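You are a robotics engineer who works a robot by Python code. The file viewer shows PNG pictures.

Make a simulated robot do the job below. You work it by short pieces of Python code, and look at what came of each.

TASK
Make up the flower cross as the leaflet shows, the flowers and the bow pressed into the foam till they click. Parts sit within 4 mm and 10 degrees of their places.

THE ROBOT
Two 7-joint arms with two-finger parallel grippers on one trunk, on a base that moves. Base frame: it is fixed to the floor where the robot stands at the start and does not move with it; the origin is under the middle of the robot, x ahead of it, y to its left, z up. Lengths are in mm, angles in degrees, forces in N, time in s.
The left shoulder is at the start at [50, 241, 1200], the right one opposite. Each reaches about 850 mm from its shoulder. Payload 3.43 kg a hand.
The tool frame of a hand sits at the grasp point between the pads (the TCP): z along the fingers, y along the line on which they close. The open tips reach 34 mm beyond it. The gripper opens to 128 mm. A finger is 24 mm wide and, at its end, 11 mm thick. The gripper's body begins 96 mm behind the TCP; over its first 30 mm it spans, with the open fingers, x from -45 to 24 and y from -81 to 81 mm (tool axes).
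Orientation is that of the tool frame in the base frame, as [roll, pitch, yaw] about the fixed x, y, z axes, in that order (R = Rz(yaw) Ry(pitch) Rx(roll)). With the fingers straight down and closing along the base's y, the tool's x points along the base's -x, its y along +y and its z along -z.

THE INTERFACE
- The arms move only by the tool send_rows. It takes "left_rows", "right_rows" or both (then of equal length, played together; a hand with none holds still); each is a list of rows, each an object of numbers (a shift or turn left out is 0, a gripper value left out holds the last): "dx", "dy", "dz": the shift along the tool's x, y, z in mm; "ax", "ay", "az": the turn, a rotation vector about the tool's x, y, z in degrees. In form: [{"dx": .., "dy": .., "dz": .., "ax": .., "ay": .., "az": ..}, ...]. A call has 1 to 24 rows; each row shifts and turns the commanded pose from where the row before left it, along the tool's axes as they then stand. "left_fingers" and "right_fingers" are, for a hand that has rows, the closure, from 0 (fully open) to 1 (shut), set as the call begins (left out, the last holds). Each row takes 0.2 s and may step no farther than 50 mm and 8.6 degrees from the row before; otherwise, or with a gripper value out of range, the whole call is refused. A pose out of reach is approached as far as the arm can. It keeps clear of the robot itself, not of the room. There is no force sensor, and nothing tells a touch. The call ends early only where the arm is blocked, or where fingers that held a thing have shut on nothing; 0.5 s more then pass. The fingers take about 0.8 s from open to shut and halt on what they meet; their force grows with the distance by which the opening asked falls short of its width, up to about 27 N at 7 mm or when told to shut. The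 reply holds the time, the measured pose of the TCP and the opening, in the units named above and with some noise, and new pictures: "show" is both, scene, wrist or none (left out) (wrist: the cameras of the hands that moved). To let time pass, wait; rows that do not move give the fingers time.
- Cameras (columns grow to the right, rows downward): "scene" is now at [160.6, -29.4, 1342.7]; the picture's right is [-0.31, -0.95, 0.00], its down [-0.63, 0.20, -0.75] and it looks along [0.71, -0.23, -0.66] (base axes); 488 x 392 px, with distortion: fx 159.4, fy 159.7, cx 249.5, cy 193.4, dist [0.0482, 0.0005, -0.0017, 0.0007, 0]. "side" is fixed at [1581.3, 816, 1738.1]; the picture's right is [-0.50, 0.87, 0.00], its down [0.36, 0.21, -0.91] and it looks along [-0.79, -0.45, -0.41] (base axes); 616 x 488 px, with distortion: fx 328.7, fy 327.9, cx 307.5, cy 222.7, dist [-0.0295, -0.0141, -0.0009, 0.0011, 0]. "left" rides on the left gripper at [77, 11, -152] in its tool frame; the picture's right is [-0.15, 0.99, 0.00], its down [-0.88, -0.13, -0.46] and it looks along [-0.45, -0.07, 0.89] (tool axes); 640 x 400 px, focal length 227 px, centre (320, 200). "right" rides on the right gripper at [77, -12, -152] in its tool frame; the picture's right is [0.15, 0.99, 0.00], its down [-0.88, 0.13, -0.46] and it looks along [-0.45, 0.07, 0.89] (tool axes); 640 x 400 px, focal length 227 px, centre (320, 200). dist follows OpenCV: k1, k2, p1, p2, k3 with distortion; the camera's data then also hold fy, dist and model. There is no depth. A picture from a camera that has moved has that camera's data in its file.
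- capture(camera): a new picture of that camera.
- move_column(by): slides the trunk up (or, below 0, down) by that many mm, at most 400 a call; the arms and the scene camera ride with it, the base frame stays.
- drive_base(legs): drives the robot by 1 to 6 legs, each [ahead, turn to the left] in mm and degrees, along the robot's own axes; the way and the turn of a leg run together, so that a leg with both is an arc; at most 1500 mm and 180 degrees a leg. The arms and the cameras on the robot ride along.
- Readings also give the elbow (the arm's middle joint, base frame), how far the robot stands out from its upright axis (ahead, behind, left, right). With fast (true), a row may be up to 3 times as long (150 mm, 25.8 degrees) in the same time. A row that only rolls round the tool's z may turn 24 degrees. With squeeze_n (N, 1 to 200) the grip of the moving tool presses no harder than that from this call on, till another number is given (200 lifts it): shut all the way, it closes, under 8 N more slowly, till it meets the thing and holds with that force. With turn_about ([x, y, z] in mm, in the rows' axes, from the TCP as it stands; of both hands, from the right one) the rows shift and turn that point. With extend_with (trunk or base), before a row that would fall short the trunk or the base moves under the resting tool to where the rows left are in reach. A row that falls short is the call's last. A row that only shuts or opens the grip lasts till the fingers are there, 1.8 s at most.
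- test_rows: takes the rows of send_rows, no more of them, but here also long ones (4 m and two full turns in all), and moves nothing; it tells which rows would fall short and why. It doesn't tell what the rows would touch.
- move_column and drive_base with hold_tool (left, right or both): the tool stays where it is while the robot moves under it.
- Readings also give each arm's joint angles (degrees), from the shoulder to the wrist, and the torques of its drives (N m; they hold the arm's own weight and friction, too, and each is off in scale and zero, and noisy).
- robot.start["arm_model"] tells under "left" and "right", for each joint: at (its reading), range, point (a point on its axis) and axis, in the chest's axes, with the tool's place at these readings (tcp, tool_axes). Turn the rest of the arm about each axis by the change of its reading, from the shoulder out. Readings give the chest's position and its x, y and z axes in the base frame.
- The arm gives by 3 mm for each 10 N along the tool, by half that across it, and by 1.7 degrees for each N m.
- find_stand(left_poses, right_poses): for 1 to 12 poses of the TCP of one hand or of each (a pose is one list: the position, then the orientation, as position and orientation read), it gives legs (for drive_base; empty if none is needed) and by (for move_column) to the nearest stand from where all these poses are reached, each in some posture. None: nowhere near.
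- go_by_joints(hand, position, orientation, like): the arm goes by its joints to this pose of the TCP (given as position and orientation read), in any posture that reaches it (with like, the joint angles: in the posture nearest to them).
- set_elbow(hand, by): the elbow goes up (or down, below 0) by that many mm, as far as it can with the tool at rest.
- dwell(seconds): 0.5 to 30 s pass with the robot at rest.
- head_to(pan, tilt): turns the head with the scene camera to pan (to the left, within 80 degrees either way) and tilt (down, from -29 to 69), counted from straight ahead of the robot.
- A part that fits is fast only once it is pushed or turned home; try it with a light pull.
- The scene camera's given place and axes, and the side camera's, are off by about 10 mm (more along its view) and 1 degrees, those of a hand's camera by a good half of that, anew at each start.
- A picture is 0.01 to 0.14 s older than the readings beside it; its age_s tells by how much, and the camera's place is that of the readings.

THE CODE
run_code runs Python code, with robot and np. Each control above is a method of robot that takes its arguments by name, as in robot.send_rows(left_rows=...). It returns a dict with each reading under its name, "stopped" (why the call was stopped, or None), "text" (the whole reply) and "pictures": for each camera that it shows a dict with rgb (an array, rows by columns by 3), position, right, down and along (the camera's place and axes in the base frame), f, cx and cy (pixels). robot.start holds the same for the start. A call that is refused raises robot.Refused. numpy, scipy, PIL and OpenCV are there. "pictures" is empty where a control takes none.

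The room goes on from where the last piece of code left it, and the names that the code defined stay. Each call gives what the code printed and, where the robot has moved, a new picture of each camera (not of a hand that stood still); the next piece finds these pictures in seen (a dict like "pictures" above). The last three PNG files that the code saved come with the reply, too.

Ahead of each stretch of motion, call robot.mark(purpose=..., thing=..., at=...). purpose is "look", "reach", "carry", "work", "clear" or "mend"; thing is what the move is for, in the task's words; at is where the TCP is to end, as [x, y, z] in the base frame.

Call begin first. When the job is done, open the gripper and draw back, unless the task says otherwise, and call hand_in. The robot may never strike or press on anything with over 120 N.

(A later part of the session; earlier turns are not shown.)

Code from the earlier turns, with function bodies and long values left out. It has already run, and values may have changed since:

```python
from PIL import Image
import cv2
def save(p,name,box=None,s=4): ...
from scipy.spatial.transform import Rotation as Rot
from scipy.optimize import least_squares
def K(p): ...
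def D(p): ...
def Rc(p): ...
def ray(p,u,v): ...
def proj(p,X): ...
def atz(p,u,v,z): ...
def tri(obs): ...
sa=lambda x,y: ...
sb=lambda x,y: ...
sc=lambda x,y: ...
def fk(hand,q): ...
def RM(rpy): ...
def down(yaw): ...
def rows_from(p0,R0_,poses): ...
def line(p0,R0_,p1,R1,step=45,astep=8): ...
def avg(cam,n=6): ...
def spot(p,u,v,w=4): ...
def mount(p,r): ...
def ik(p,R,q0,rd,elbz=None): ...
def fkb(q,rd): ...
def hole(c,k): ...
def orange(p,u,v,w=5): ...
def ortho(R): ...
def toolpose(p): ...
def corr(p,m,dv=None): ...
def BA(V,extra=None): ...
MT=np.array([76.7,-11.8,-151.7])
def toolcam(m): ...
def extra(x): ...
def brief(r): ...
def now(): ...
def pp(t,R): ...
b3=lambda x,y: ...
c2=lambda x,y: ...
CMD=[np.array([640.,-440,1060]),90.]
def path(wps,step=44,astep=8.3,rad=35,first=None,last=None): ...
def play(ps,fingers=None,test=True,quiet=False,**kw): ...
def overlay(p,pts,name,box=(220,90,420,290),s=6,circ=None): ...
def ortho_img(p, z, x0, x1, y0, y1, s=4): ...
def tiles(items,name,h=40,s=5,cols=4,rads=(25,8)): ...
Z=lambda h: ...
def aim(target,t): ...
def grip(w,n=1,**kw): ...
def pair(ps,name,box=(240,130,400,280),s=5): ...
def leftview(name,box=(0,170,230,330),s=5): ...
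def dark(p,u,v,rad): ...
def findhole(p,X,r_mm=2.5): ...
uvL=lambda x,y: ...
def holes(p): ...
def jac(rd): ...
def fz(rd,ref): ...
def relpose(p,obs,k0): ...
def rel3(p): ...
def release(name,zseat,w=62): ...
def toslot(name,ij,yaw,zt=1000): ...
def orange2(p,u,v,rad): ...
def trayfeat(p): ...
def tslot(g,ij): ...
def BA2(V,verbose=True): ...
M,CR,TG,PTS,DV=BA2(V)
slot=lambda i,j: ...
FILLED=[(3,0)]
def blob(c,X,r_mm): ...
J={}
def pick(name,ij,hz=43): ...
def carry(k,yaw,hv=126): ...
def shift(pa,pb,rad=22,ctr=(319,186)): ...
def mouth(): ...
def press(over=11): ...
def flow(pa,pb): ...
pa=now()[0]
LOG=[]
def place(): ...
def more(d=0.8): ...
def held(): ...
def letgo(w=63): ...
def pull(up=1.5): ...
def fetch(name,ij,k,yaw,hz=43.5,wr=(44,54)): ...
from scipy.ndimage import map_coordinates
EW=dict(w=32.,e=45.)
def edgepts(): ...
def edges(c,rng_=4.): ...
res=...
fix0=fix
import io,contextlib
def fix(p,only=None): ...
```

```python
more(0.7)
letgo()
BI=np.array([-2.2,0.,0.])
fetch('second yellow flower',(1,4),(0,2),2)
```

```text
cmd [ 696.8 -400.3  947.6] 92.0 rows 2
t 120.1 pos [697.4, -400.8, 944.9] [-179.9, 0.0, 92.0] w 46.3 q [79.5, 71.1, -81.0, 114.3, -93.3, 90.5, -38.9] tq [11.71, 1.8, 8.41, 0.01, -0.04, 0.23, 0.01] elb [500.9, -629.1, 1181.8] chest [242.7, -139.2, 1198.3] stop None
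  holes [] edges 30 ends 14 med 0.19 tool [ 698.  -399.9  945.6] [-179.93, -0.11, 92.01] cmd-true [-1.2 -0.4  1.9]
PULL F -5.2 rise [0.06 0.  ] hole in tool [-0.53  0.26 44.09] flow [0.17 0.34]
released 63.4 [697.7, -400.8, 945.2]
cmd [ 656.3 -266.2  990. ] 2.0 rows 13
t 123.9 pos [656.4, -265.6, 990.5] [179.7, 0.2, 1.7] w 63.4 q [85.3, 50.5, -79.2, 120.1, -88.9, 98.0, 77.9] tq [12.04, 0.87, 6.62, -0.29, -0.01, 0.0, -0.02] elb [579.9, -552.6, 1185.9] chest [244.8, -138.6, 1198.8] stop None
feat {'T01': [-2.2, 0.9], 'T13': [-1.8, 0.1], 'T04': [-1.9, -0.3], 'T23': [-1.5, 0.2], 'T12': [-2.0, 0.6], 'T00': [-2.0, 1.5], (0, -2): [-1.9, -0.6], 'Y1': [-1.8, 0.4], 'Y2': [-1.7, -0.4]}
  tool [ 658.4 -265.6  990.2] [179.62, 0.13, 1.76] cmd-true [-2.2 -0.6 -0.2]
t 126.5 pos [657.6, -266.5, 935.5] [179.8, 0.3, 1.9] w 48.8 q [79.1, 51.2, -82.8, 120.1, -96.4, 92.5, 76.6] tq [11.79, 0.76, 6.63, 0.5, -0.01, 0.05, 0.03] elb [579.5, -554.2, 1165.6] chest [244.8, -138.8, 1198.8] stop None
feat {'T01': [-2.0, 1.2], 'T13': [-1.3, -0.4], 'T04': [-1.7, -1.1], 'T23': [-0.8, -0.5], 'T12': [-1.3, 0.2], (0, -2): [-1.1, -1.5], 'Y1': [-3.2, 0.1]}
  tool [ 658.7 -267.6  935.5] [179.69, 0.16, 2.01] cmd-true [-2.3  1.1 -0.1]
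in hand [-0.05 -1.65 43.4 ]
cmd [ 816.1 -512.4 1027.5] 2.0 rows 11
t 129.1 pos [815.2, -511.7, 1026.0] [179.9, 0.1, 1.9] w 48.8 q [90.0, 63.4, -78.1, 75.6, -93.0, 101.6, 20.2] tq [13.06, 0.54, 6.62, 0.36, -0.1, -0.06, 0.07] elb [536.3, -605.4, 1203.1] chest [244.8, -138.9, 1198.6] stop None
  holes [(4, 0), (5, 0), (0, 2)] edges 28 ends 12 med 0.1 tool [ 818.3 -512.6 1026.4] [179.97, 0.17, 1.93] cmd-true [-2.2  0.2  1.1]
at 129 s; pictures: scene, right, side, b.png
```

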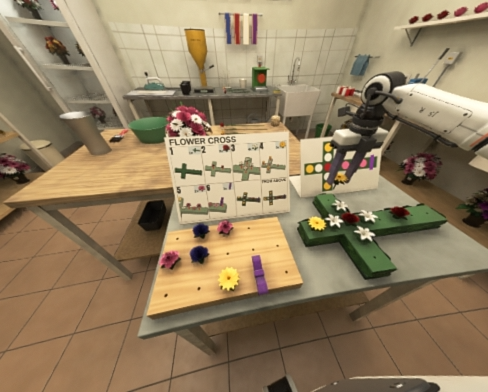

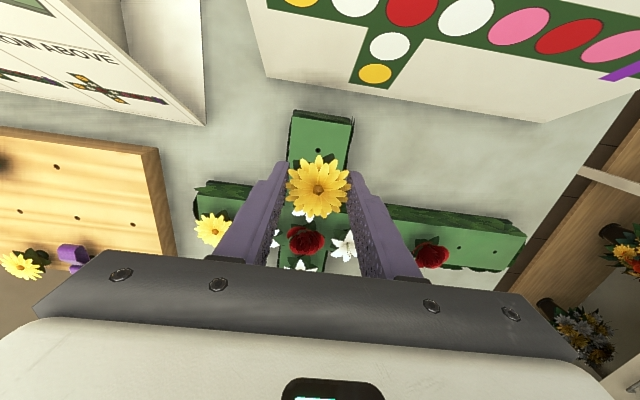

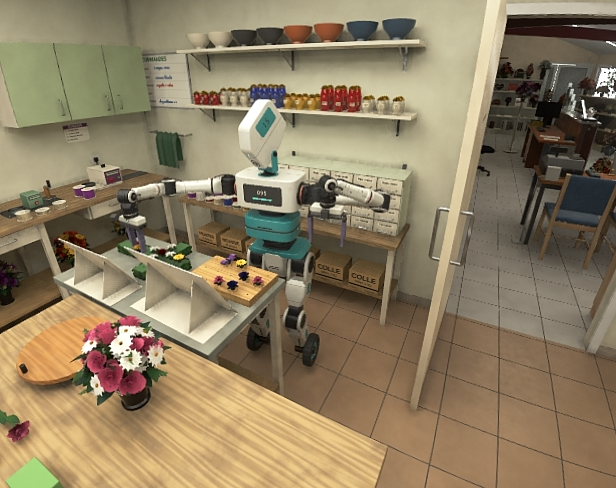

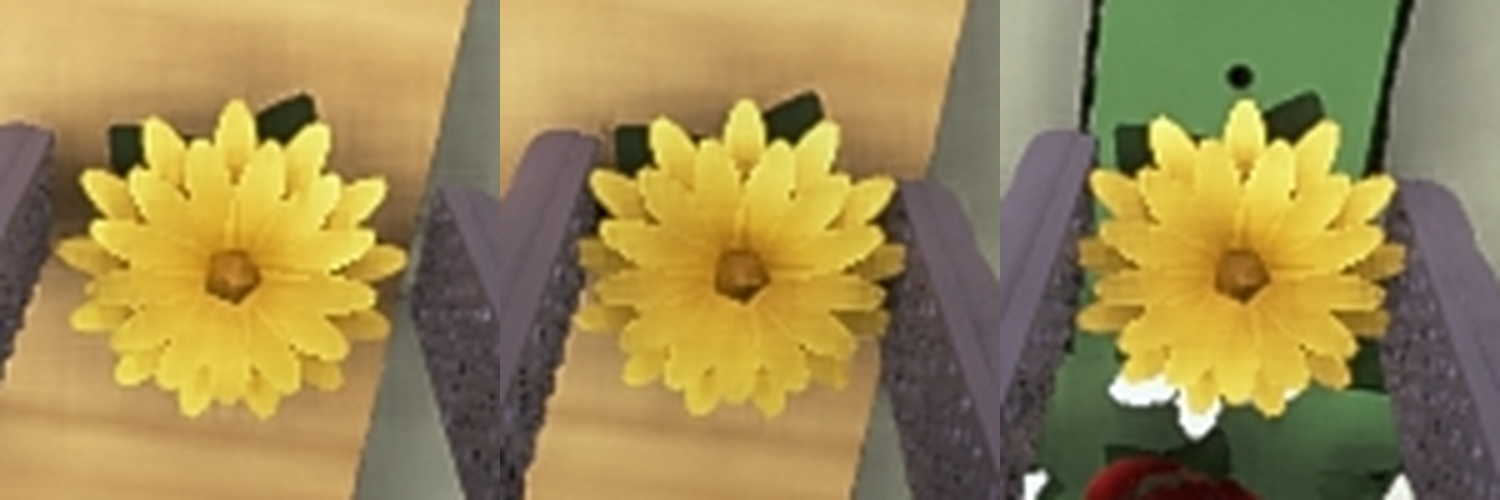

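```python
J['off'][1]=-0.2
place()
```

```text
cmd [ 816.4 -512.4  975. ] 2.0 rows 3
t 130.1 pos [815.4, -513.6, 973.5] [179.8, 0.1, 1.9] w 48.8 q [84.1, 64.4, -79.3, 76.9, -93.8, 94.7, 20.4] tq [12.58, 1.36, 7.03, 0.52, -0.05, -0.07, 0.08] elb [530.9, -609.3, 1187.4] chest [244.9, -138.9, 1198.7] stop None
  holes [(4, 0), (5, 0)] edges 26 ends 13 med 0.13 tool [ 818.2 -513.6  974.4] [179.89, 0.15, 1.94] cmd-true [-1.9  1.2  0.6]
err at mouth [-0.3 -1.1 29.5]
cmd [ 816.6 -511.3  938.5] 2.0 rows 7
t 131.5 pos [816.3, -513.3, 944.4] [179.5, 0.0, 2.0] w 48.8 q [80.7, 63.9, -80.0, 76.5, -94.7, 90.9, 20.4] tq [8.38, -1.17, 3.8, 0.34, 0.43, -1.17, 0.1] elb [530.9, -606.4, 1177.2] chest [242.0, -137.7, 1198.7] stop None
F 10.0 z reading - expected -1.1
  holes [] edges 22 ends 12 med 0.11 tool [ 818.7 -512.4  945.1] [179.46, 0.06, 1.96] cmd-true [-2.1  1.1 -6.6]
hole in tool [-0.29 -0.39 43.62] expected [-0.05 -0.2  43.4 ]
cmd [ 816.6 -511.3  946.6] 2.0 rows 4
t 132.4 pos [816.3, -513.2, 944.4] [179.2, 0.1, 1.9] w 48.8 q [80.9, 64.1, -80.0, 77.1, -94.9, 91.1, 20.9] tq [13.44, 0.4, 7.91, 0.32, 0.61, -0.28, -0.01] elb [531.6, -607.3, 1179.8] chest [242.3, -138.9, 1199.1] stop None
  holes [] edges 25 ends 12 med 0.11 tool [ 818.6 -512.   944.8] [179.26, 0.06, 1.93] cmd-true [-2.   0.8  1.8]
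PULL F -2.1 rise [-0.38  0.  ] hole in tool [-0.22 -0.22 43.24] flow [0.61 2.23]
at 132 s; pictures: scene, right, side, a.png
```

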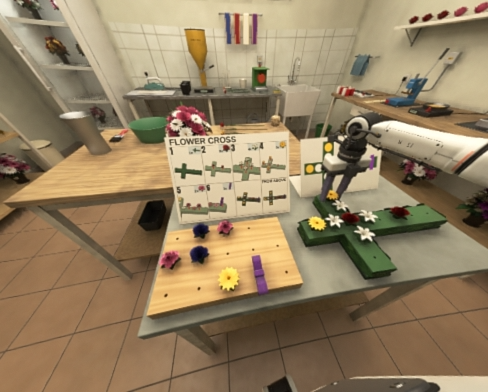

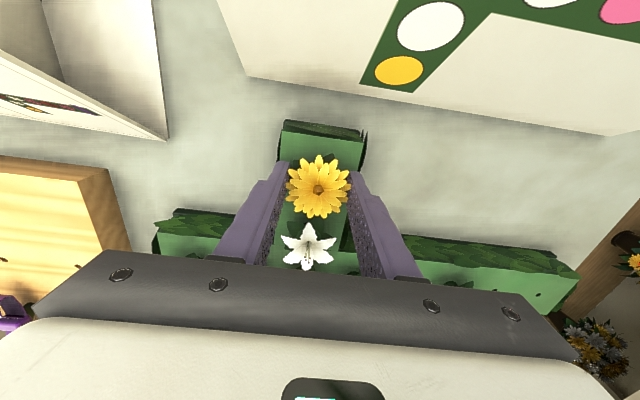

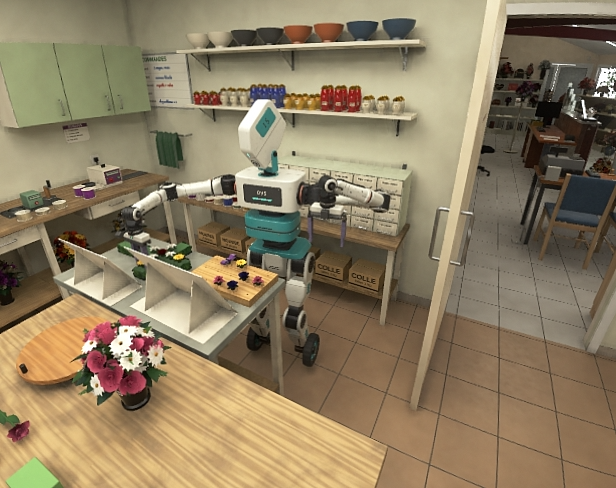

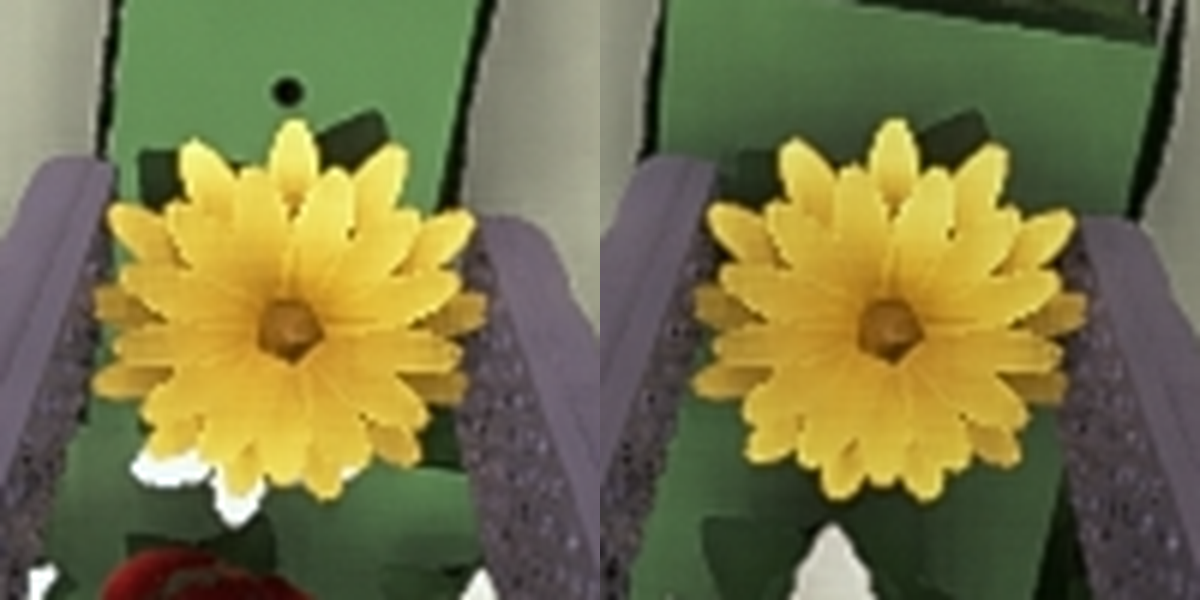

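```python
def held(): return J['rise'][0]<.35 and J['rise'][1]<.45
more(0.5)
letgo()
fetch('third yellow flower',(0,2),(0,-2),2)
```

```text
cmd [ 816.6 -511.3  947.1] 2.0 rows 2
t 132.9 pos [816.3, -513.2, 944.4] [179.2, 0.1, 1.9] w 48.8 q [80.9, 64.1, -80.0, 77.1, -94.9, 91.1, 20.9] tq [15.17, 1.26, 8.83, 0.89, 0.54, -0.4, 0.04] elb [531.6, -607.3, 1179.8] chest [242.5, -139.1, 1199.2] stop None
  holes [] edges 25 ends 12 med 0.12 tool [ 818.6 -512.1  944.8] [179.26, 0.07, 1.94] cmd-true [-2.   0.8  2.3]
PULL F -5.8 rise [-0.33  0.  ] hole in tool [-0.2  -0.22 43.29] flow [0.39 1.64]
released 62.3 [815.2, -510.4, 944.9]
cmd [ 572.9 -117.1  990. ] 2.0 rows 13
t 136.8 pos [573.3, -116.0, 990.6] [179.7, 0.0, 1.9] w 62.3 q [87.3, 20.7, -82.1, 118.2, -88.9, 97.6, 105.6] tq [12.31, 0.37, 7.1, 0.1, -0.09, -0.02, -0.02] elb [644.4, -403.4, 1188.3] chest [242.3, -138.8, 1199.6] stop None
feat {'T01': [-0.7, -0.1], 'T13': [-0.8, -0.7], 'T04': [-1.0, -0.7], 'T12': [-0.7, -0.6], 'T00': [-0.4, 0.1], 'T14': [-1.0, -0.6], 'Y1': [-0.2, -0.4]}
  tool [ 574.9 -117.   990.3] [179.71, 0.01, 2.01] cmd-true [-2.  -0.1 -0.3]
t 139.1 pos [573.9, -115.9, 933.7] [179.8, 0.0, 1.9] w 48.8 q [81.8, 21.3, -87.7, 118.0, -97.1, 93.2, 104.6] tq [12.7, -0.21, 6.74, 0.53, -0.03, 0.05, 0.02] elb [639.5, -408.4, 1157.4] chest [242.2, -138.8, 1199.6] stop None
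feat {'T01': [-0.8, 1.4], 'T13': [-0.9, 0.7], 'T04': [-0.9, 0.8], 'T12': [-0.8, 0.8], 'T00': [-0.6, 1.4], 'T14': [-1.1, 0.7]}
  tool [ 575.5 -116.4  934.5] [179.77, -0.02, 2.02] cmd-true [-2.4 -0.5  0.9]
in hand [-0.45  0.5  42.35]
cmd [ 584.  -520.4 1027.5] 2.0 rows 13
t 142.1 pos [584.3, -518.1, 1027.2] [179.9, 0.0, 1.9] w 48.8 q [84.3, 104.0, -71.2, 129.2, -80.6, 99.4, 34.4] tq [3.0, 0.44, 6.31, -0.83, -0.09, 0.13, 0.07] elb [334.0, -676.4, 1213.9] chest [242.1, -138.8, 1199.5] stop None
  holes [(2, 0), (4, 0), (5, 0), (0, -2)] edges 59 ends 1 med 0.12 tool [ 585.9 -519.8 1027.5] [179.87, 0.04, 1.93] cmd-true [-1.9 -0.6  0. ]
at 142 s; pictures: scene, right, side, b.png
```

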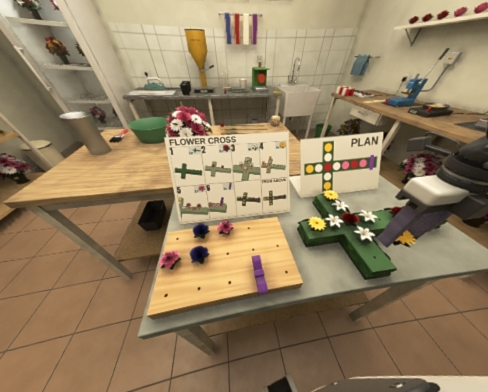

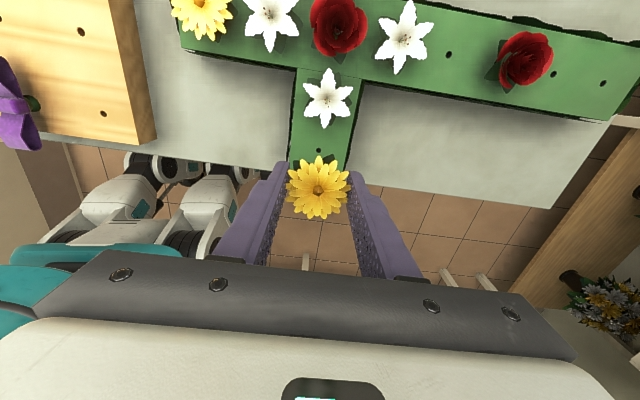

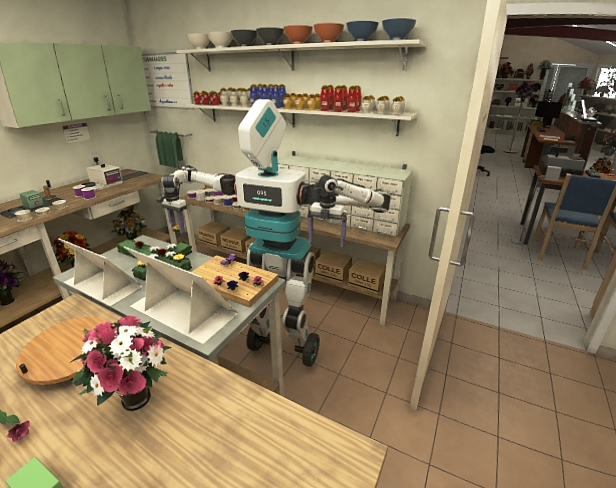

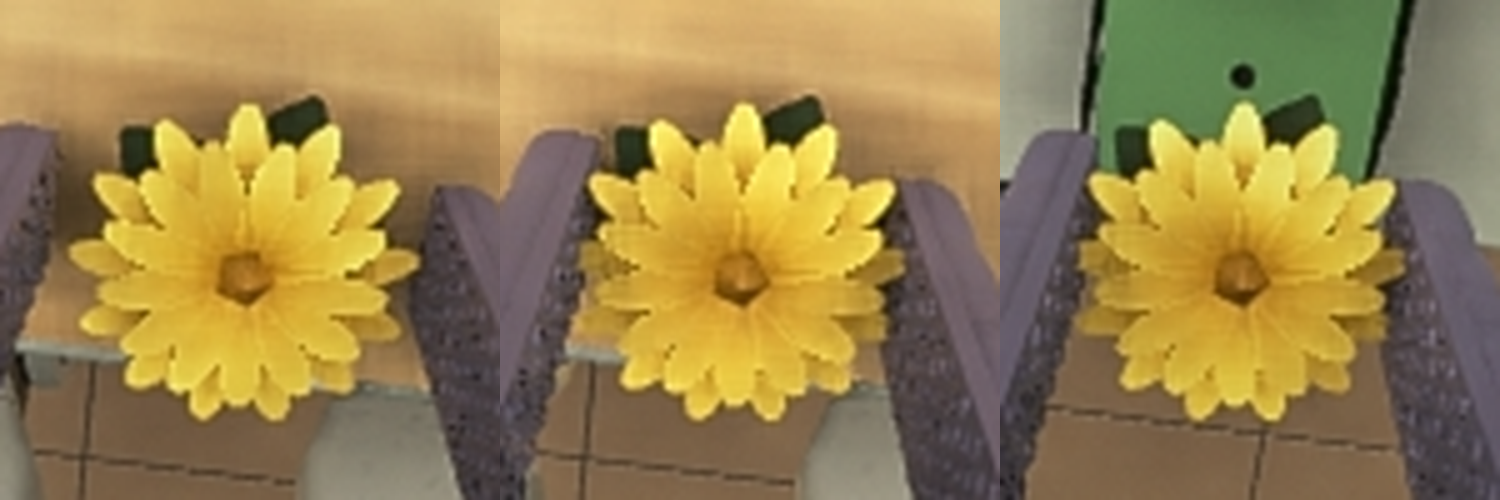

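```python
place()
for i in range(5):
    r=robot.dwell(seconds=0.5);print(r['time'],r['right_position'],fz(r,J['ref']),r['right_joint torques'],r['chest position'])
```

```text
cmd [ 584.7 -521.   972.9] 2.0 rows 3
t 143.1 pos [584.8, -520.1, 972.0] [179.8, 0.1, 2.0] w 48.8 q [78.5, 105.1, -78.3, 130.3, -87.5, 88.6, 33.7] tq [3.47, 2.45, 6.03, -0.13, -0.05, -0.05, 0.03] elb [328.0, -677.4, 1215.0] chest [242.3, -138.8, 1199.5] stop None
  holes [(2, 0)] edges 46 ends 1 med 0.12 tool [ 586.8 -520.7  972.7] [179.88, 0.07, 1.98] cmd-true [-2.  -0.3  0.2]
err at mouth [ 0.1 -0.3 28.8]
cmd [ 584.7 -520.6  937.1] 2.0 rows 7
t 144.5 pos [583.9, -520.2, 944.0] [179.6, -0.3, 1.9] w 48.8 q [75.1, 104.9, -82.0, 130.4, -91.7, 82.6, 34.1] tq [-0.35, 2.56, 1.24, -0.12, -0.04, 0.28, 0.02] elb [331.5, -678.2, 1216.7] chest [241.9, -137.5, 1200.1] stop None
F 17.5 z reading - expected -0.1
  holes [(2, 0)] edges 41 ends 1 med 0.1 tool [ 586.6 -520.3  944. ] [179.56, -0.34, 1.95] cmd-true [-2.  -0.3 -6.9]
hole in tool [-0.7  -0.24 42.51] expected [-0.45  0.   42.35]
cmd [ 584.7 -520.6  945.6] 2.0 rows 4
t 145.4 pos [584.0, -520.2, 944.0] [179.5, -0.2, 2.0] w 48.8 q [75.1, 104.9, -81.7, 130.6, -91.6, 83.0, 34.3] tq [3.52, 2.6, 6.75, -0.4, -0.2, 0.21, 0.1] elb [330.4, -677.2, 1216.9] chest [242.6, -138.7, 1198.7] stop None
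  holes [(2, 0)] edges 42 ends 1 med 0.11 tool [ 586.7 -520.3  944. ] [179.51, -0.18, 1.94] cmd-true [-2.1 -0.3  1.7]
PULL F -1.7 rise [-0.07  0.  ] hole in tool [-0.67 -0.22 42.44] flow [0.29 0.54]
145.9 [584.0, -520.2, 944.0] -3.6 [4.18, 2.52, 7.05, -0.66, -0.14, 0.15, 0.06] [242.6, -138.7, 1198.9]
146.4 [584.0, -520.2, 944.0] -4.1 [4.2, 2.76, 7.24, -0.48, -0.34, 0.05, 0.04] [242.6, -138.7, 1198.9]
146.9 [584.0, -520.2, 944.0] -4.4 [4.4, 2.63, 7.21, -0.75, -0.18, 0.03, 0.0] [242.6, -138.7, 1198.9]
147.4 [584.1, -520.2, 944.0] -4.5 [4.39, 2.61, 7.26, -0.76, -0.24, 0.01, 0.02] [242.6, -138.7, 1198.9]
148.0 [584.1, -520.2, 944.0] -4.5 [4.43, 2.69, 7.23, -0.72, -0.24, -0.02, 0.01] [242.6, -138.7, 1198.9]
at 148 s; pictures: scene, right, side, a.png
```

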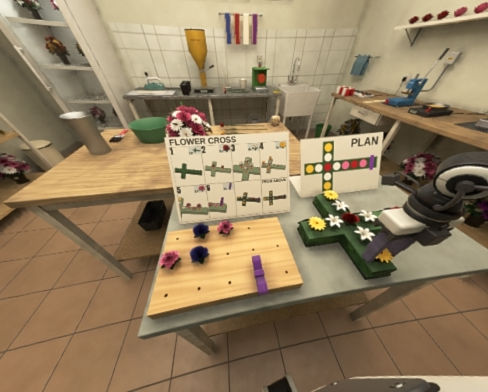

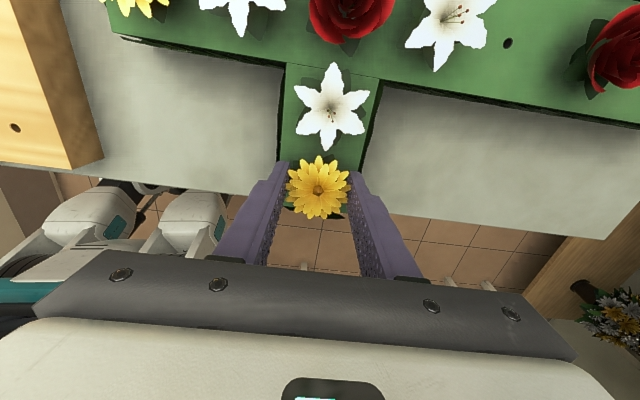

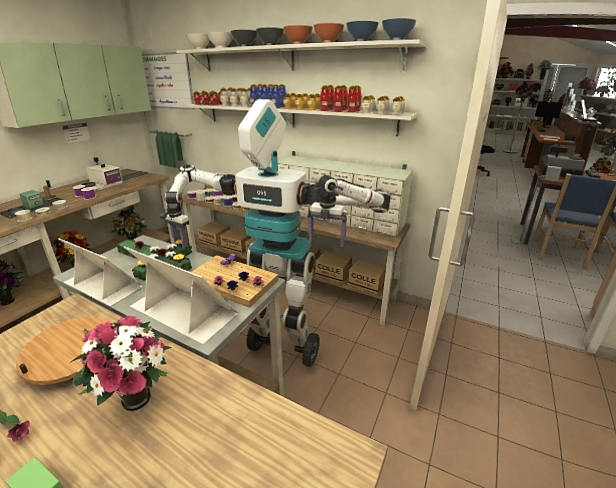

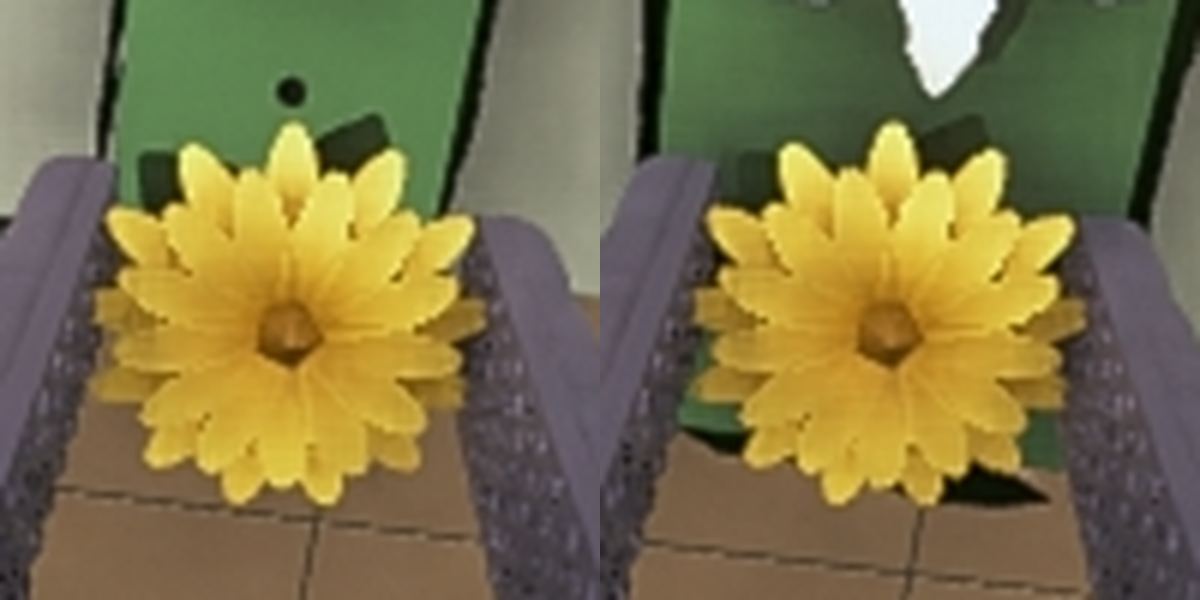

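```python
robot.mark(purpose='work',thing='light pull on the third yellow flower',at=(CMD[0]+Z(1)).tolist())
for i in range(4):
    r=play([(CMD[0]+Z(0.3),2)],test=False,quiet=True)
    r=robot.dwell(seconds=0.6);F=fz(r,J['ref']);print(round(CMD[0][2],2),r['time'],r['right_position'],F,r['right_joint torques'])
    if r['right_position'][2]>944.5 or F<=-7.4: break
q=now()[0];t,R=fix(q,'cross');print(R.T@(hole(CR,(0,-2))-t),flow(J['pull'],q))
```

```text
945.93 148.8 [584.1, -520.2, 944.0] -4.4 [4.37, 2.76, 7.23, -0.64, -0.26, -0.01, 0.02]
946.23 149.9 [585.3, -520.2, 945.5] 0.5 [3.1, 2.46, 6.09, 0.02, -0.02, 0.03, 0.04]
  holes [(2, 0)] edges 43 ends 1 med 0.09 tool [ 586.8 -520.6  946. ] [179.81, -0.1, 1.91] cmd-true [-2.1 -0.1  0.2]
[-0.70062776 -0.28974022 44.45645159] [1.66 2.71]
at 150 s; pictures: scene, side
```

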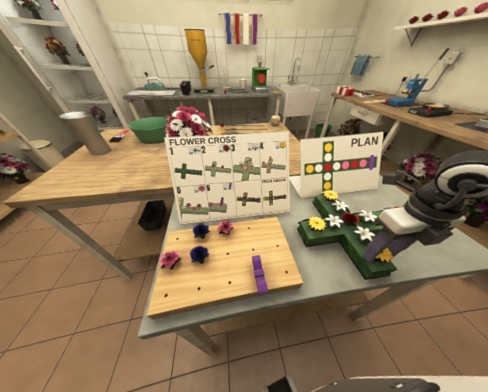

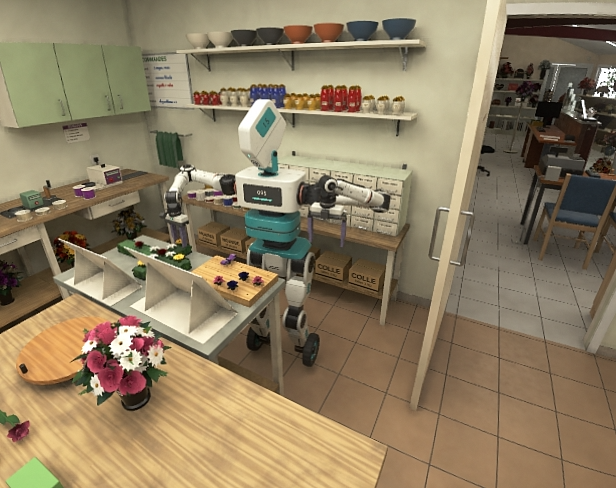

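```python
c=J['c'];h=hole(CR,(0,-2));print(c,J['z0'])
robot.mark(purpose='mend',thing='press the third yellow flower home again',at=(h+Z(42.5)).tolist())
def state(tag):
    r=robot.dwell(seconds=0.5);q=now()[0]
    with contextlib.redirect_stdout(io.StringIO()): t,R=fix(q,'cross')
    rel=R.T@(hole(CR,J['k'])-t);print(tag,'cmd',round(CMD[0][2],2),r['right_position'],'F',fz(r,J['ref']),'rel',rel.round(2));return rel
J['ref']=[3.1,2.46,6.09,0.02,-0.02,0.03,0.04]
zs=lambda *a:play([(np.r_[c[:2],z],CMD[1]) for z in a],test=False,quiet=True)
zs(944.0);state('set back')
zs(945.3);rel=state('pull 1.1')
if rel[2]>42.9:
    zs(941,937);state('pressed')
    zs(941.5,944.3,945.3);rel=state('pull 1.1')
```

```text
[ 584.65798866 -520.63798349  944.10319852] 944.1342989955182
set back cmd 944.0 [585.0, -519.5, 944.5] F -0.8 rel [-0.61 -0.32 42.61]
pull 1.1 cmd 945.3 [585.1, -519.5, 944.5] F -3.7 rel [-0.6  -0.28 42.62]
at 152 s; pictures: scene, side
```

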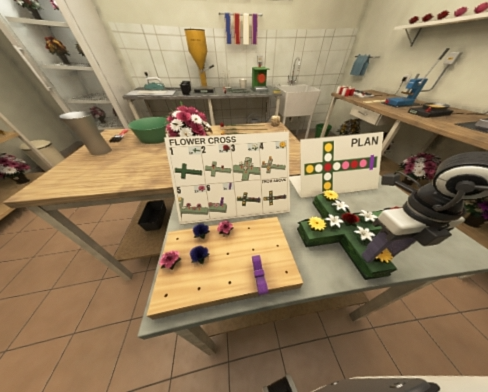

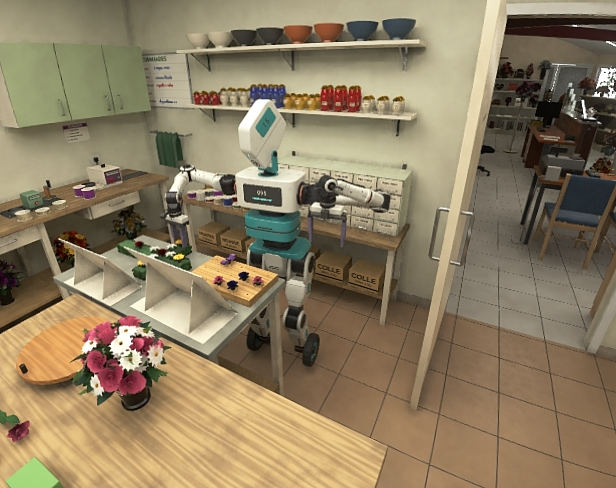

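```python
zs(960,974,964,955,949.5);state('z')
prof=[]
for z in (948,947,946.2,945.5,944.8,944.1,943):
    zs(z);rel=state('z');prof.append((z,rel[2]))
    if rel[2]<42.7: break
```

```text
z cmd 949.5 [584.7, -519.9, 949.2] F -1.6 rel [-1.11 -0.76 48.82]
z cmd 948.0 [585.6, -520.3, 948.2] F -0.7 rel [-1.11 -0.88 47.3 ]
z cmd 947.0 [585.1, -520.7, 947.6] F -0.8 rel [-1.07 -0.78 45.92]
z cmd 946.2 [585.6, -519.4, 945.5] F -0.8 rel [-0.98 -0.62 45.03]
z cmd 945.5 [585.0, -520.6, 946.0] F -1.0 rel [-0.91 -0.66 44.02]
z cmd 944.8 [585.1, -520.6, 946.0] F -1.2 rel [-0.93 -0.65 44.04]
z cmd 944.1 [585.6, -520.8, 944.6] F 1.0 rel [-0.91 -0.61 43.54]
z cmd 943.0 [583.9, -520.2, 943.5] F -0.5 rel [-0.6  -0.22 42.47]
at 160 s; pictures: scene, side
```

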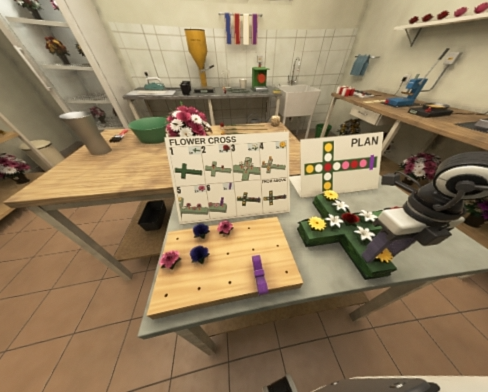

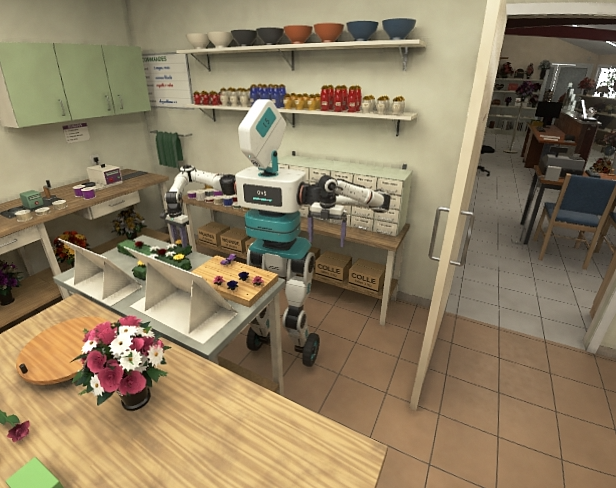

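```python
robot.mark(purpose='work',thing='press the third yellow flower home and pull lightly',at=(h+Z(42.5)).tolist())
zs(939,939,943,944.7);rel=state('pull')
assert rel[2]<42.75
def release(name,z0,w=63):
    robot.mark(purpose='clear',thing=name,at=[*CMD[0][:2].tolist(),float(z0)])
    play([(np.r_[CMD[0][:2],z0-1.8],CMD[1])],test=False,quiet=True)
    q=now()[0]
    with contextlib.redirect_stdout(io.StringIO()): t,R=fix(q,'cross')
    rel=R.T@(hole(CR,J['k'])-t);print('before opening',rel.round(2));assert rel[2]<J['rel'][2]+.45
    r=robot.send_rows(right_rows=[{'dz':0}],right_fingers=float(1-w/128))
    print('released',r['right_gripper_width'],r['right_position']);assert r['right_gripper_width']>w-4
release('third yellow flower',943.6);FILLED.append((0,-2))
robot.mark(purpose='reach',thing='first pink flower',at=(slot(2,2)+Z(43)).tolist())
r=play(path([(np.r_[CMD[0][:2],1010],2),([625,-440,1035],40)],rad=20))
W1=now()[0];fix(W1,'cross')
```

```text
pull cmd 944.7 [583.9, -520.2, 943.5] F -0.2 rel [-0.62 -0.22 42.48]
before opening [-0.6  -0.2  42.55]
released 62.5 [585.5, -520.2, 941.6]
cmd [ 625. -440. 1035.] 40.0 rows 7
t 164.5 pos [625.7, -438.6, 1035.1] [179.7, 0.2, 40.0] w 62.5 q [82.2, 84.6, -66.4, 127.0, -81.0, 103.2, 13.5] tq [7.14, 1.78, 6.08, -0.97, 0.04, -0.07, 0.03] elb [435.8, -661.9, 1198.2] chest [242.8, -138.2, 1199.3] stop None
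  holes [(2, 0), (5, 0)] edges 64 ends 13 med 0.14 tool [ 627.8 -438.6 1035.2] [179.74, 0.19, 40.02] cmd-true [-2.8 -1.4 -0.2]
at 165 s; pictures: scene, right, side
```

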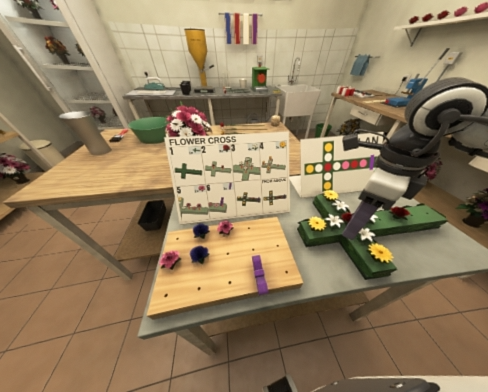

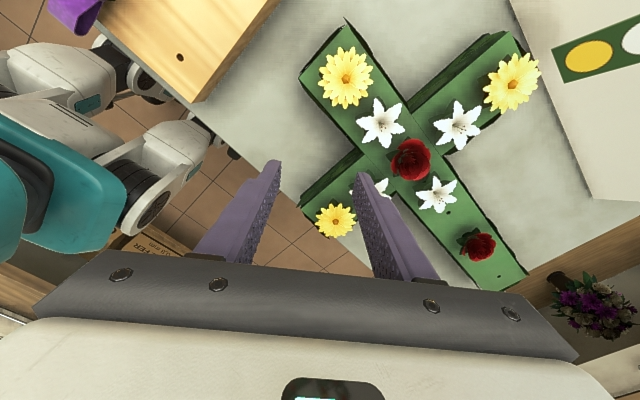

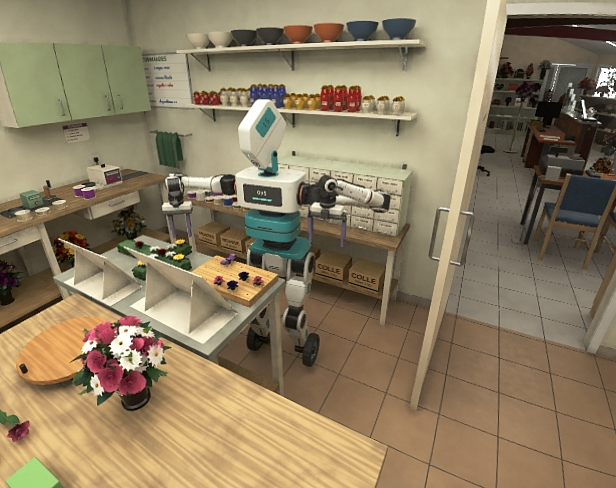

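```python
views={'W1':W1}
for i,j in enumerate(LOG):
    for s in('hover','mouth','press'): views[f'{i}{s[0]}']=j[s]
with contextlib.redirect_stdout(io.StringIO()):
    for n,q in views.items(): fix(q,'cross')
print([(i,j['k']) for i,j in enumerate(LOG)])
for k,first in(((-2,0),4),((0,2),5),((0,-2),6)):
    X=hole(CR,k)+Z(30)
    for n,q in views.items():
        if n!='W1' and (int(n[0])<first or int(n[0])==first and n[1]!='p'): continue
        c_=corr(q,M,q['dv']);u,v=proj(c_,X)[0];dep=(X-c_['position'])@c_['along']
        if not(12<u<628 and 12<v<262): continue
        uv=orange2(q,u,v,9*227/dep)
        if uv:
            d=X-c_['position'];print(k,n,(atz(c_,*uv,X[2])-X)[:2].round(2),'shift if 1.5 high',(-1.5*d[:2]/d[2]).round(2))
C=corr(W1,M,W1['dv'])
tiles([(C,hole(CR,k)+Z(29)) for k in[(-2,0),(0,2),(0,-2),(0,0),(-1,0),(0,1),(1,0),(3,0)]],'a.png',h=33,s=6,rads=(27,))
```

```text
[(0, (0, -1)), (1, (0, 1)), (2, (1, 0)), (3, (-1, 0)), (4, (-2, 0)), (5, (0, 2)), (6, (0, -2))]
(-2, 0) W1 [0.31 0.01] shift if 1.5 high [ 0.13 -0.1 ]
(-2, 0) 4p [0.27 0.81] shift if 1.5 high [ 0.12 -0.68]
(-2, 0) 5h [0.27 0.17] shift if 1.5 high [-1.21  0.62]
(-2, 0) 5m [ 1.5 -0.5] shift if 1.5 high [-1.54  0.8 ]
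(0, 2) W1 [-0.25  0.35] shift if 1.5 high [ 0.86 -0.78]
(0, 2) 5p [ 0.53 -0.27] shift if 1.5 high [-0.69 -0.13]
(0, -2) W1 [0.36 0.46] shift if 1.5 high [-0.55 -0.83]
(0, -2) 6p [0.7  0.14] shift if 1.5 high [-0.68 -0.13]
at 165 s; pictures: a.png
```

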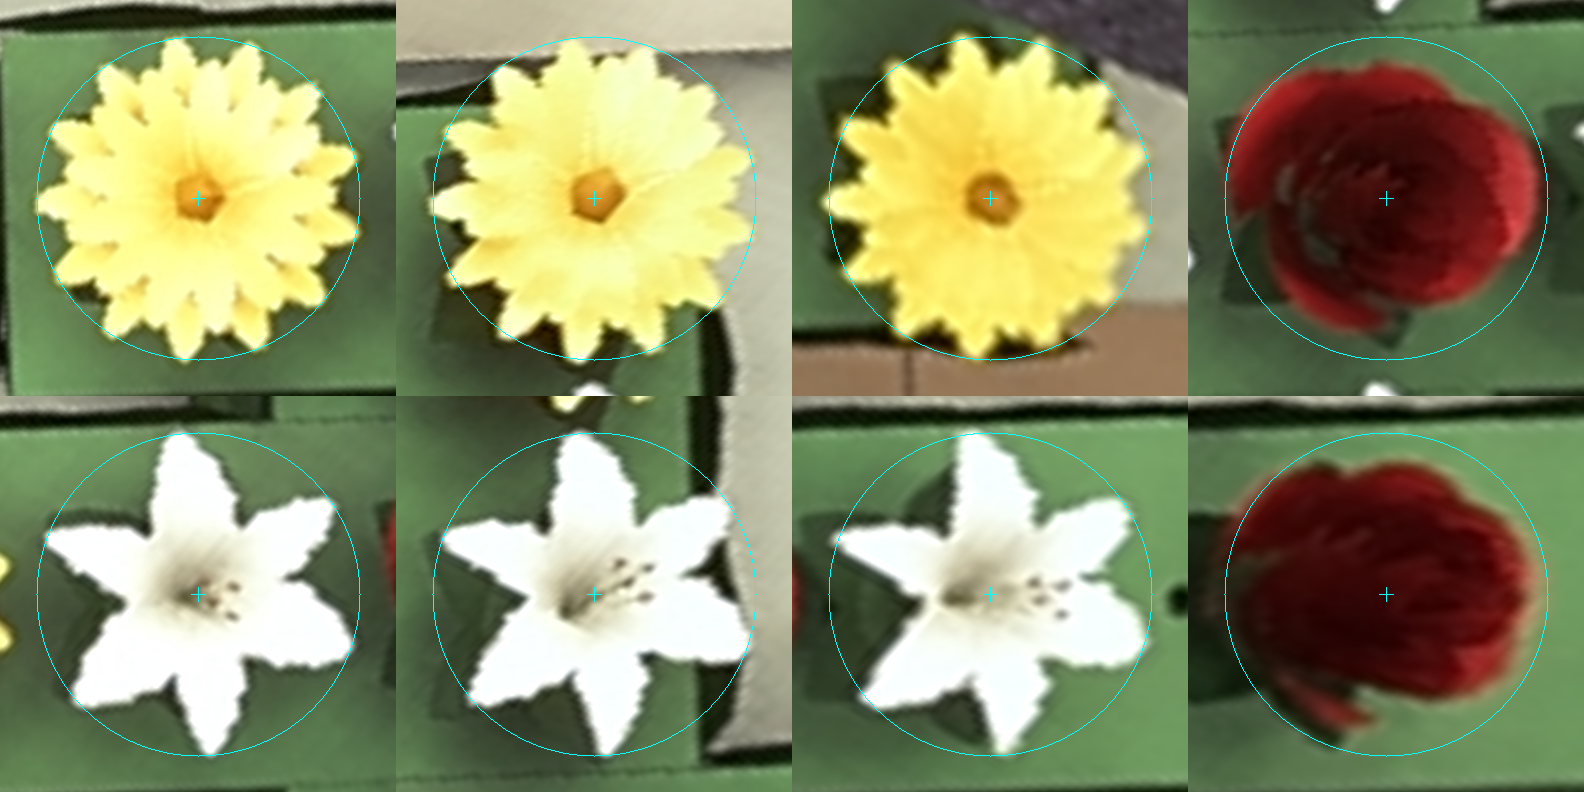

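```python
def omask(q,k,kind,z=29,h=36,s=5):
    c_=corr(q,M,q['dv']);X=hole(CR,k)+Z(z);im=ortho_img(c_,X[2],X[0]-h,X[0]+h,X[1]-h,X[1]+h,s)[:2*h*s,:2*h*s].astype('f')
    if kind=='w':
        g=im.min(2);top=np.percentile(g,85);m=np.clip((g-.45*top)/(.25*top),0,1)
    else: m=np.clip(((im[...,0]-im[...,1])/(im[...,0]+im[...,1]+10)-0)/.3,0,1)
    d=X-c_['position'];return cv2.GaussianBlur(m.astype('f'),(0,0),4),-d[:2]/d[2],im.astype(np.uint8)
def mshift(a,b,r0=16,r1=31,h=36,s=5):
    I,Jx=np.mgrid[:2*h*s,:2*h*s];rr=np.hypot(I-h*s,Jx-h*s)/s;m=((rr>r0)&(rr<r1)).astype(np.uint8)
    cc,W=cv2.findTransformECC(a,b,np.eye(2,3,dtype='f'),cv2.MOTION_EUCLIDEAN,(3,200,1e-7),m,1)
    d=(W@[h*s,h*s,1]-h*s)/s;return np.array([-d[1],-d[0]]),np.degrees(W[1,0]),cc
ref_,s0,_=omask(W1,(-1,0),'w')
for k,first in(((0,-1),0),((0,1),1),((1,0),2),((-1,0),3)):
    A=[];B=[]
    for n,q in views.items():
        if n!='W1' and int(n[0])<=first: continue
        u,v=proj(corr(q,M,q['dv']),hole(CR,k)+Z(29))[0]
        if not(30<u<610 and 30<v<255): continue
        m,sl,_=omask(q,k,'w')
        try: d,a,cc=mshift(ref_,m)
        except cv2.error: continue
        if cc>.93:
            ds=sl-s0;print(k,n,d.round(2),'slope',ds.round(2),'rot',round(a,1),round(cc,3),'dz',round(d@ds/(ds@ds+1e-9),2));A+=list(ds);B+=list(d)
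    A=np.array(A);B=np.array(B);print('==',k,'dz',round(A@B/(A@A),2))
a,sa_,ia=omask(views['4h'],(0,0),'r');b,sb_,ib=omask(views['2h'],(3,0),'r')
print('reds',sa_.round(2),sb_.round(2),mshift(a,b,5,34))
Image.fromarray(np.hstack([ia,ib])).save('a.png')
```

```text
(0, -1) 1h [-2.37  0.5 ] slope [-0.87  0.22] rot 0.0 0.96 dz 2.7
(0, -1) 2h [-0.77  0.54] slope [-0.29  0.24] rot -0.1 0.992 dz 2.51
(0, -1) 2m [-0.94  0.52] slope [-0.34  0.21] rot 0.0 0.99 dz 2.67
(0, -1) 2p [-1.09  0.39] slope [-0.39  0.2 ] rot 0.0 0.989 dz 2.61
(0, -1) 6h [-0.48  0.58] slope [-0.15  0.25] rot -0.1 0.994 dz 2.53
(0, -1) 6m [-0.52  0.4 ] slope [-0.17  0.24] rot -0.1 0.994 dz 2.11
(0, -1) 6p [-0.51  0.37] slope [-0.18  0.23] rot -0.0 0.993 dz 2.09
== (0, -1) dz 2.59
(0, 1) 2h [0.46 0.57] slope [0.19 0.25] rot -0.1 0.99 dz 2.27
(0, 1) 2m [0.62 0.54] slope [0.27 0.24] rot -0.2 0.989 dz 2.27
(0, 1) 2p [0.89 0.39] slope [0.34 0.23] rot -0.1 0.987 dz 2.34
(0, 1) 5p [-2.64  0.42] slope [-0.91  0.2 ] rot 0.2 0.963 dz 2.85
== (0, 1) dz 2.68
(1, 0) W1 [ 0.02 -1.08] slope [ 0.02 -0.47] rot 0.1 0.982 dz 2.33
(1, 0) 3h [-0.14 -1.32] slope [-0.03 -0.48] rot -0.0 0.979 dz 2.74
(1, 0) 6h [ 0.22 -0.02] slope [0.1  0.02] rot -0.0 0.997 dz 2.09
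== (1, 0) dz 2.53
(-1, 0) W1 [0. 0.] slope [0. 0.] rot -0.0 1.0 dz 0.0
(-1, 0) 4m [ 0.02 -1.12] slope [-0.02 -0.39] rot 0.2 0.947 dz 2.88
(-1, 0) 4p [-0.12 -1.36] slope [-0.   -0.51] rot -0.0 0.986 dz 2.65
== (-1, 0) dz 2.73
reds [ 0.07 -0.77] [ 0.07 -0.78] (array([-0.0047195,  0.511754 ]), np.float32(-1.7626226), 0.9798981627237525)
at 165 s; pictures: a.png
```

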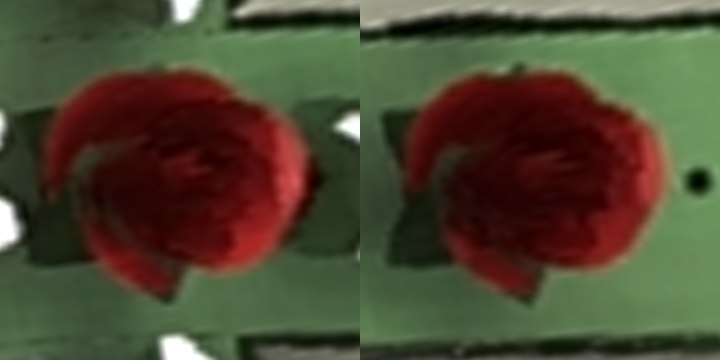

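```python
for i in range(4):
    m,sl,_=omask(LOG[i]['press'],LOG[i]['k'],'w');d,a,cc=mshift(ref_,m,12,22);ds=sl-s0;print('pressed reference',i,round(d@ds/(ds@ds),2),round(cc,2))
BI=np.array([-1.1,-0.4,0.])
s=slot(2,2)
r=play(path([(np.r_[(s+BI)[:2],990],92)]))
pick('first pink flower',(2,2),43.5)
assert 44<J['w']<52 and abs(J['off'][0])<2.5
J['off'][1]=0
carry((2,0),92)
pair([J['open'],J['grip'],J['hover']],'b.png',box=(270,135,370,235),s=5)
```

```text
pressed reference 0 3.51 0.99
pressed reference 1 3.24 0.99
pressed reference 2 4.05 1.0
pressed reference 3 4.09 1.0
cmd [ 730. -112.  990.] 92.0 rows 10
t 167.0 pos [728.5, -111.6, 989.2] [-179.9, 0.1, 92.0] w 62.5 q [85.7, 19.1, -79.2, 86.7, -94.5, 99.1, -15.0] tq [15.32, -0.1, 7.33, 0.68, 0.08, -0.07, 0.02] elb [642.3, -398.0, 1183.2] chest [242.7, -138.3, 1199.4] stop None
feat {'T01': [-0.7, -0.3], 'T23': [-0.4, -0.8], 'T12': [-0.5, -0.7], 'T02': [-0.7, -0.6]}
  tool [ 729.8 -110.9  989.4] [-179.8, 0.02, 91.99] cmd-true [ 0.3 -1.1  0.6]
t 169.3 pos [731.7, -112.7, 937.7] [-180.0, 0.0, 91.9] w 46.6 q [80.9, 19.4, -82.3, 86.2, -98.8, 93.9, -15.8] tq [15.86, -0.25, 7.12, 0.69, 0.03, 0.04, 0.03] elb [642.2, -398.0, 1151.4] chest [242.7, -138.3, 1199.4] stop None
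feat {'T01': [-0.4, -1.3], 'T23': [0.6, -2.3], 'T12': [0.1, -1.7], 'T02': [-0.5, -1.9]}
  tool [ 732.1 -110.7  935.9] [-179.89, -0.12, 92.01] cmd-true [-0.6 -2.1  0.3]
in hand [-1.   -0.99 43.75]
cmd [ 705.2 -632.9 1027.5] 92.0 rows 16
t 172.9 pos [705.1, -635.1, 1025.3] [179.9, 0.1, 92.0] w 46.6 q [81.2, 89.3, -69.6, 89.6, -90.2, 101.6, -81.5] tq [6.98, 1.91, 7.22, 0.11, -0.08, 0.14, 0.07] elb [414.6, -665.1, 1202.6] chest [243.2, -138.8, 1198.4] stop None
  holes [(2, 0), (4, 0), (5, 0)] edges 61 ends 3 med 0.1 tool [ 706.4 -634.2 1025.6] [-179.87, 0.13, 91.98] cmd-true [-1.2  1.3  2. ]
at 173 s; pictures: scene, right, side, b.png
```

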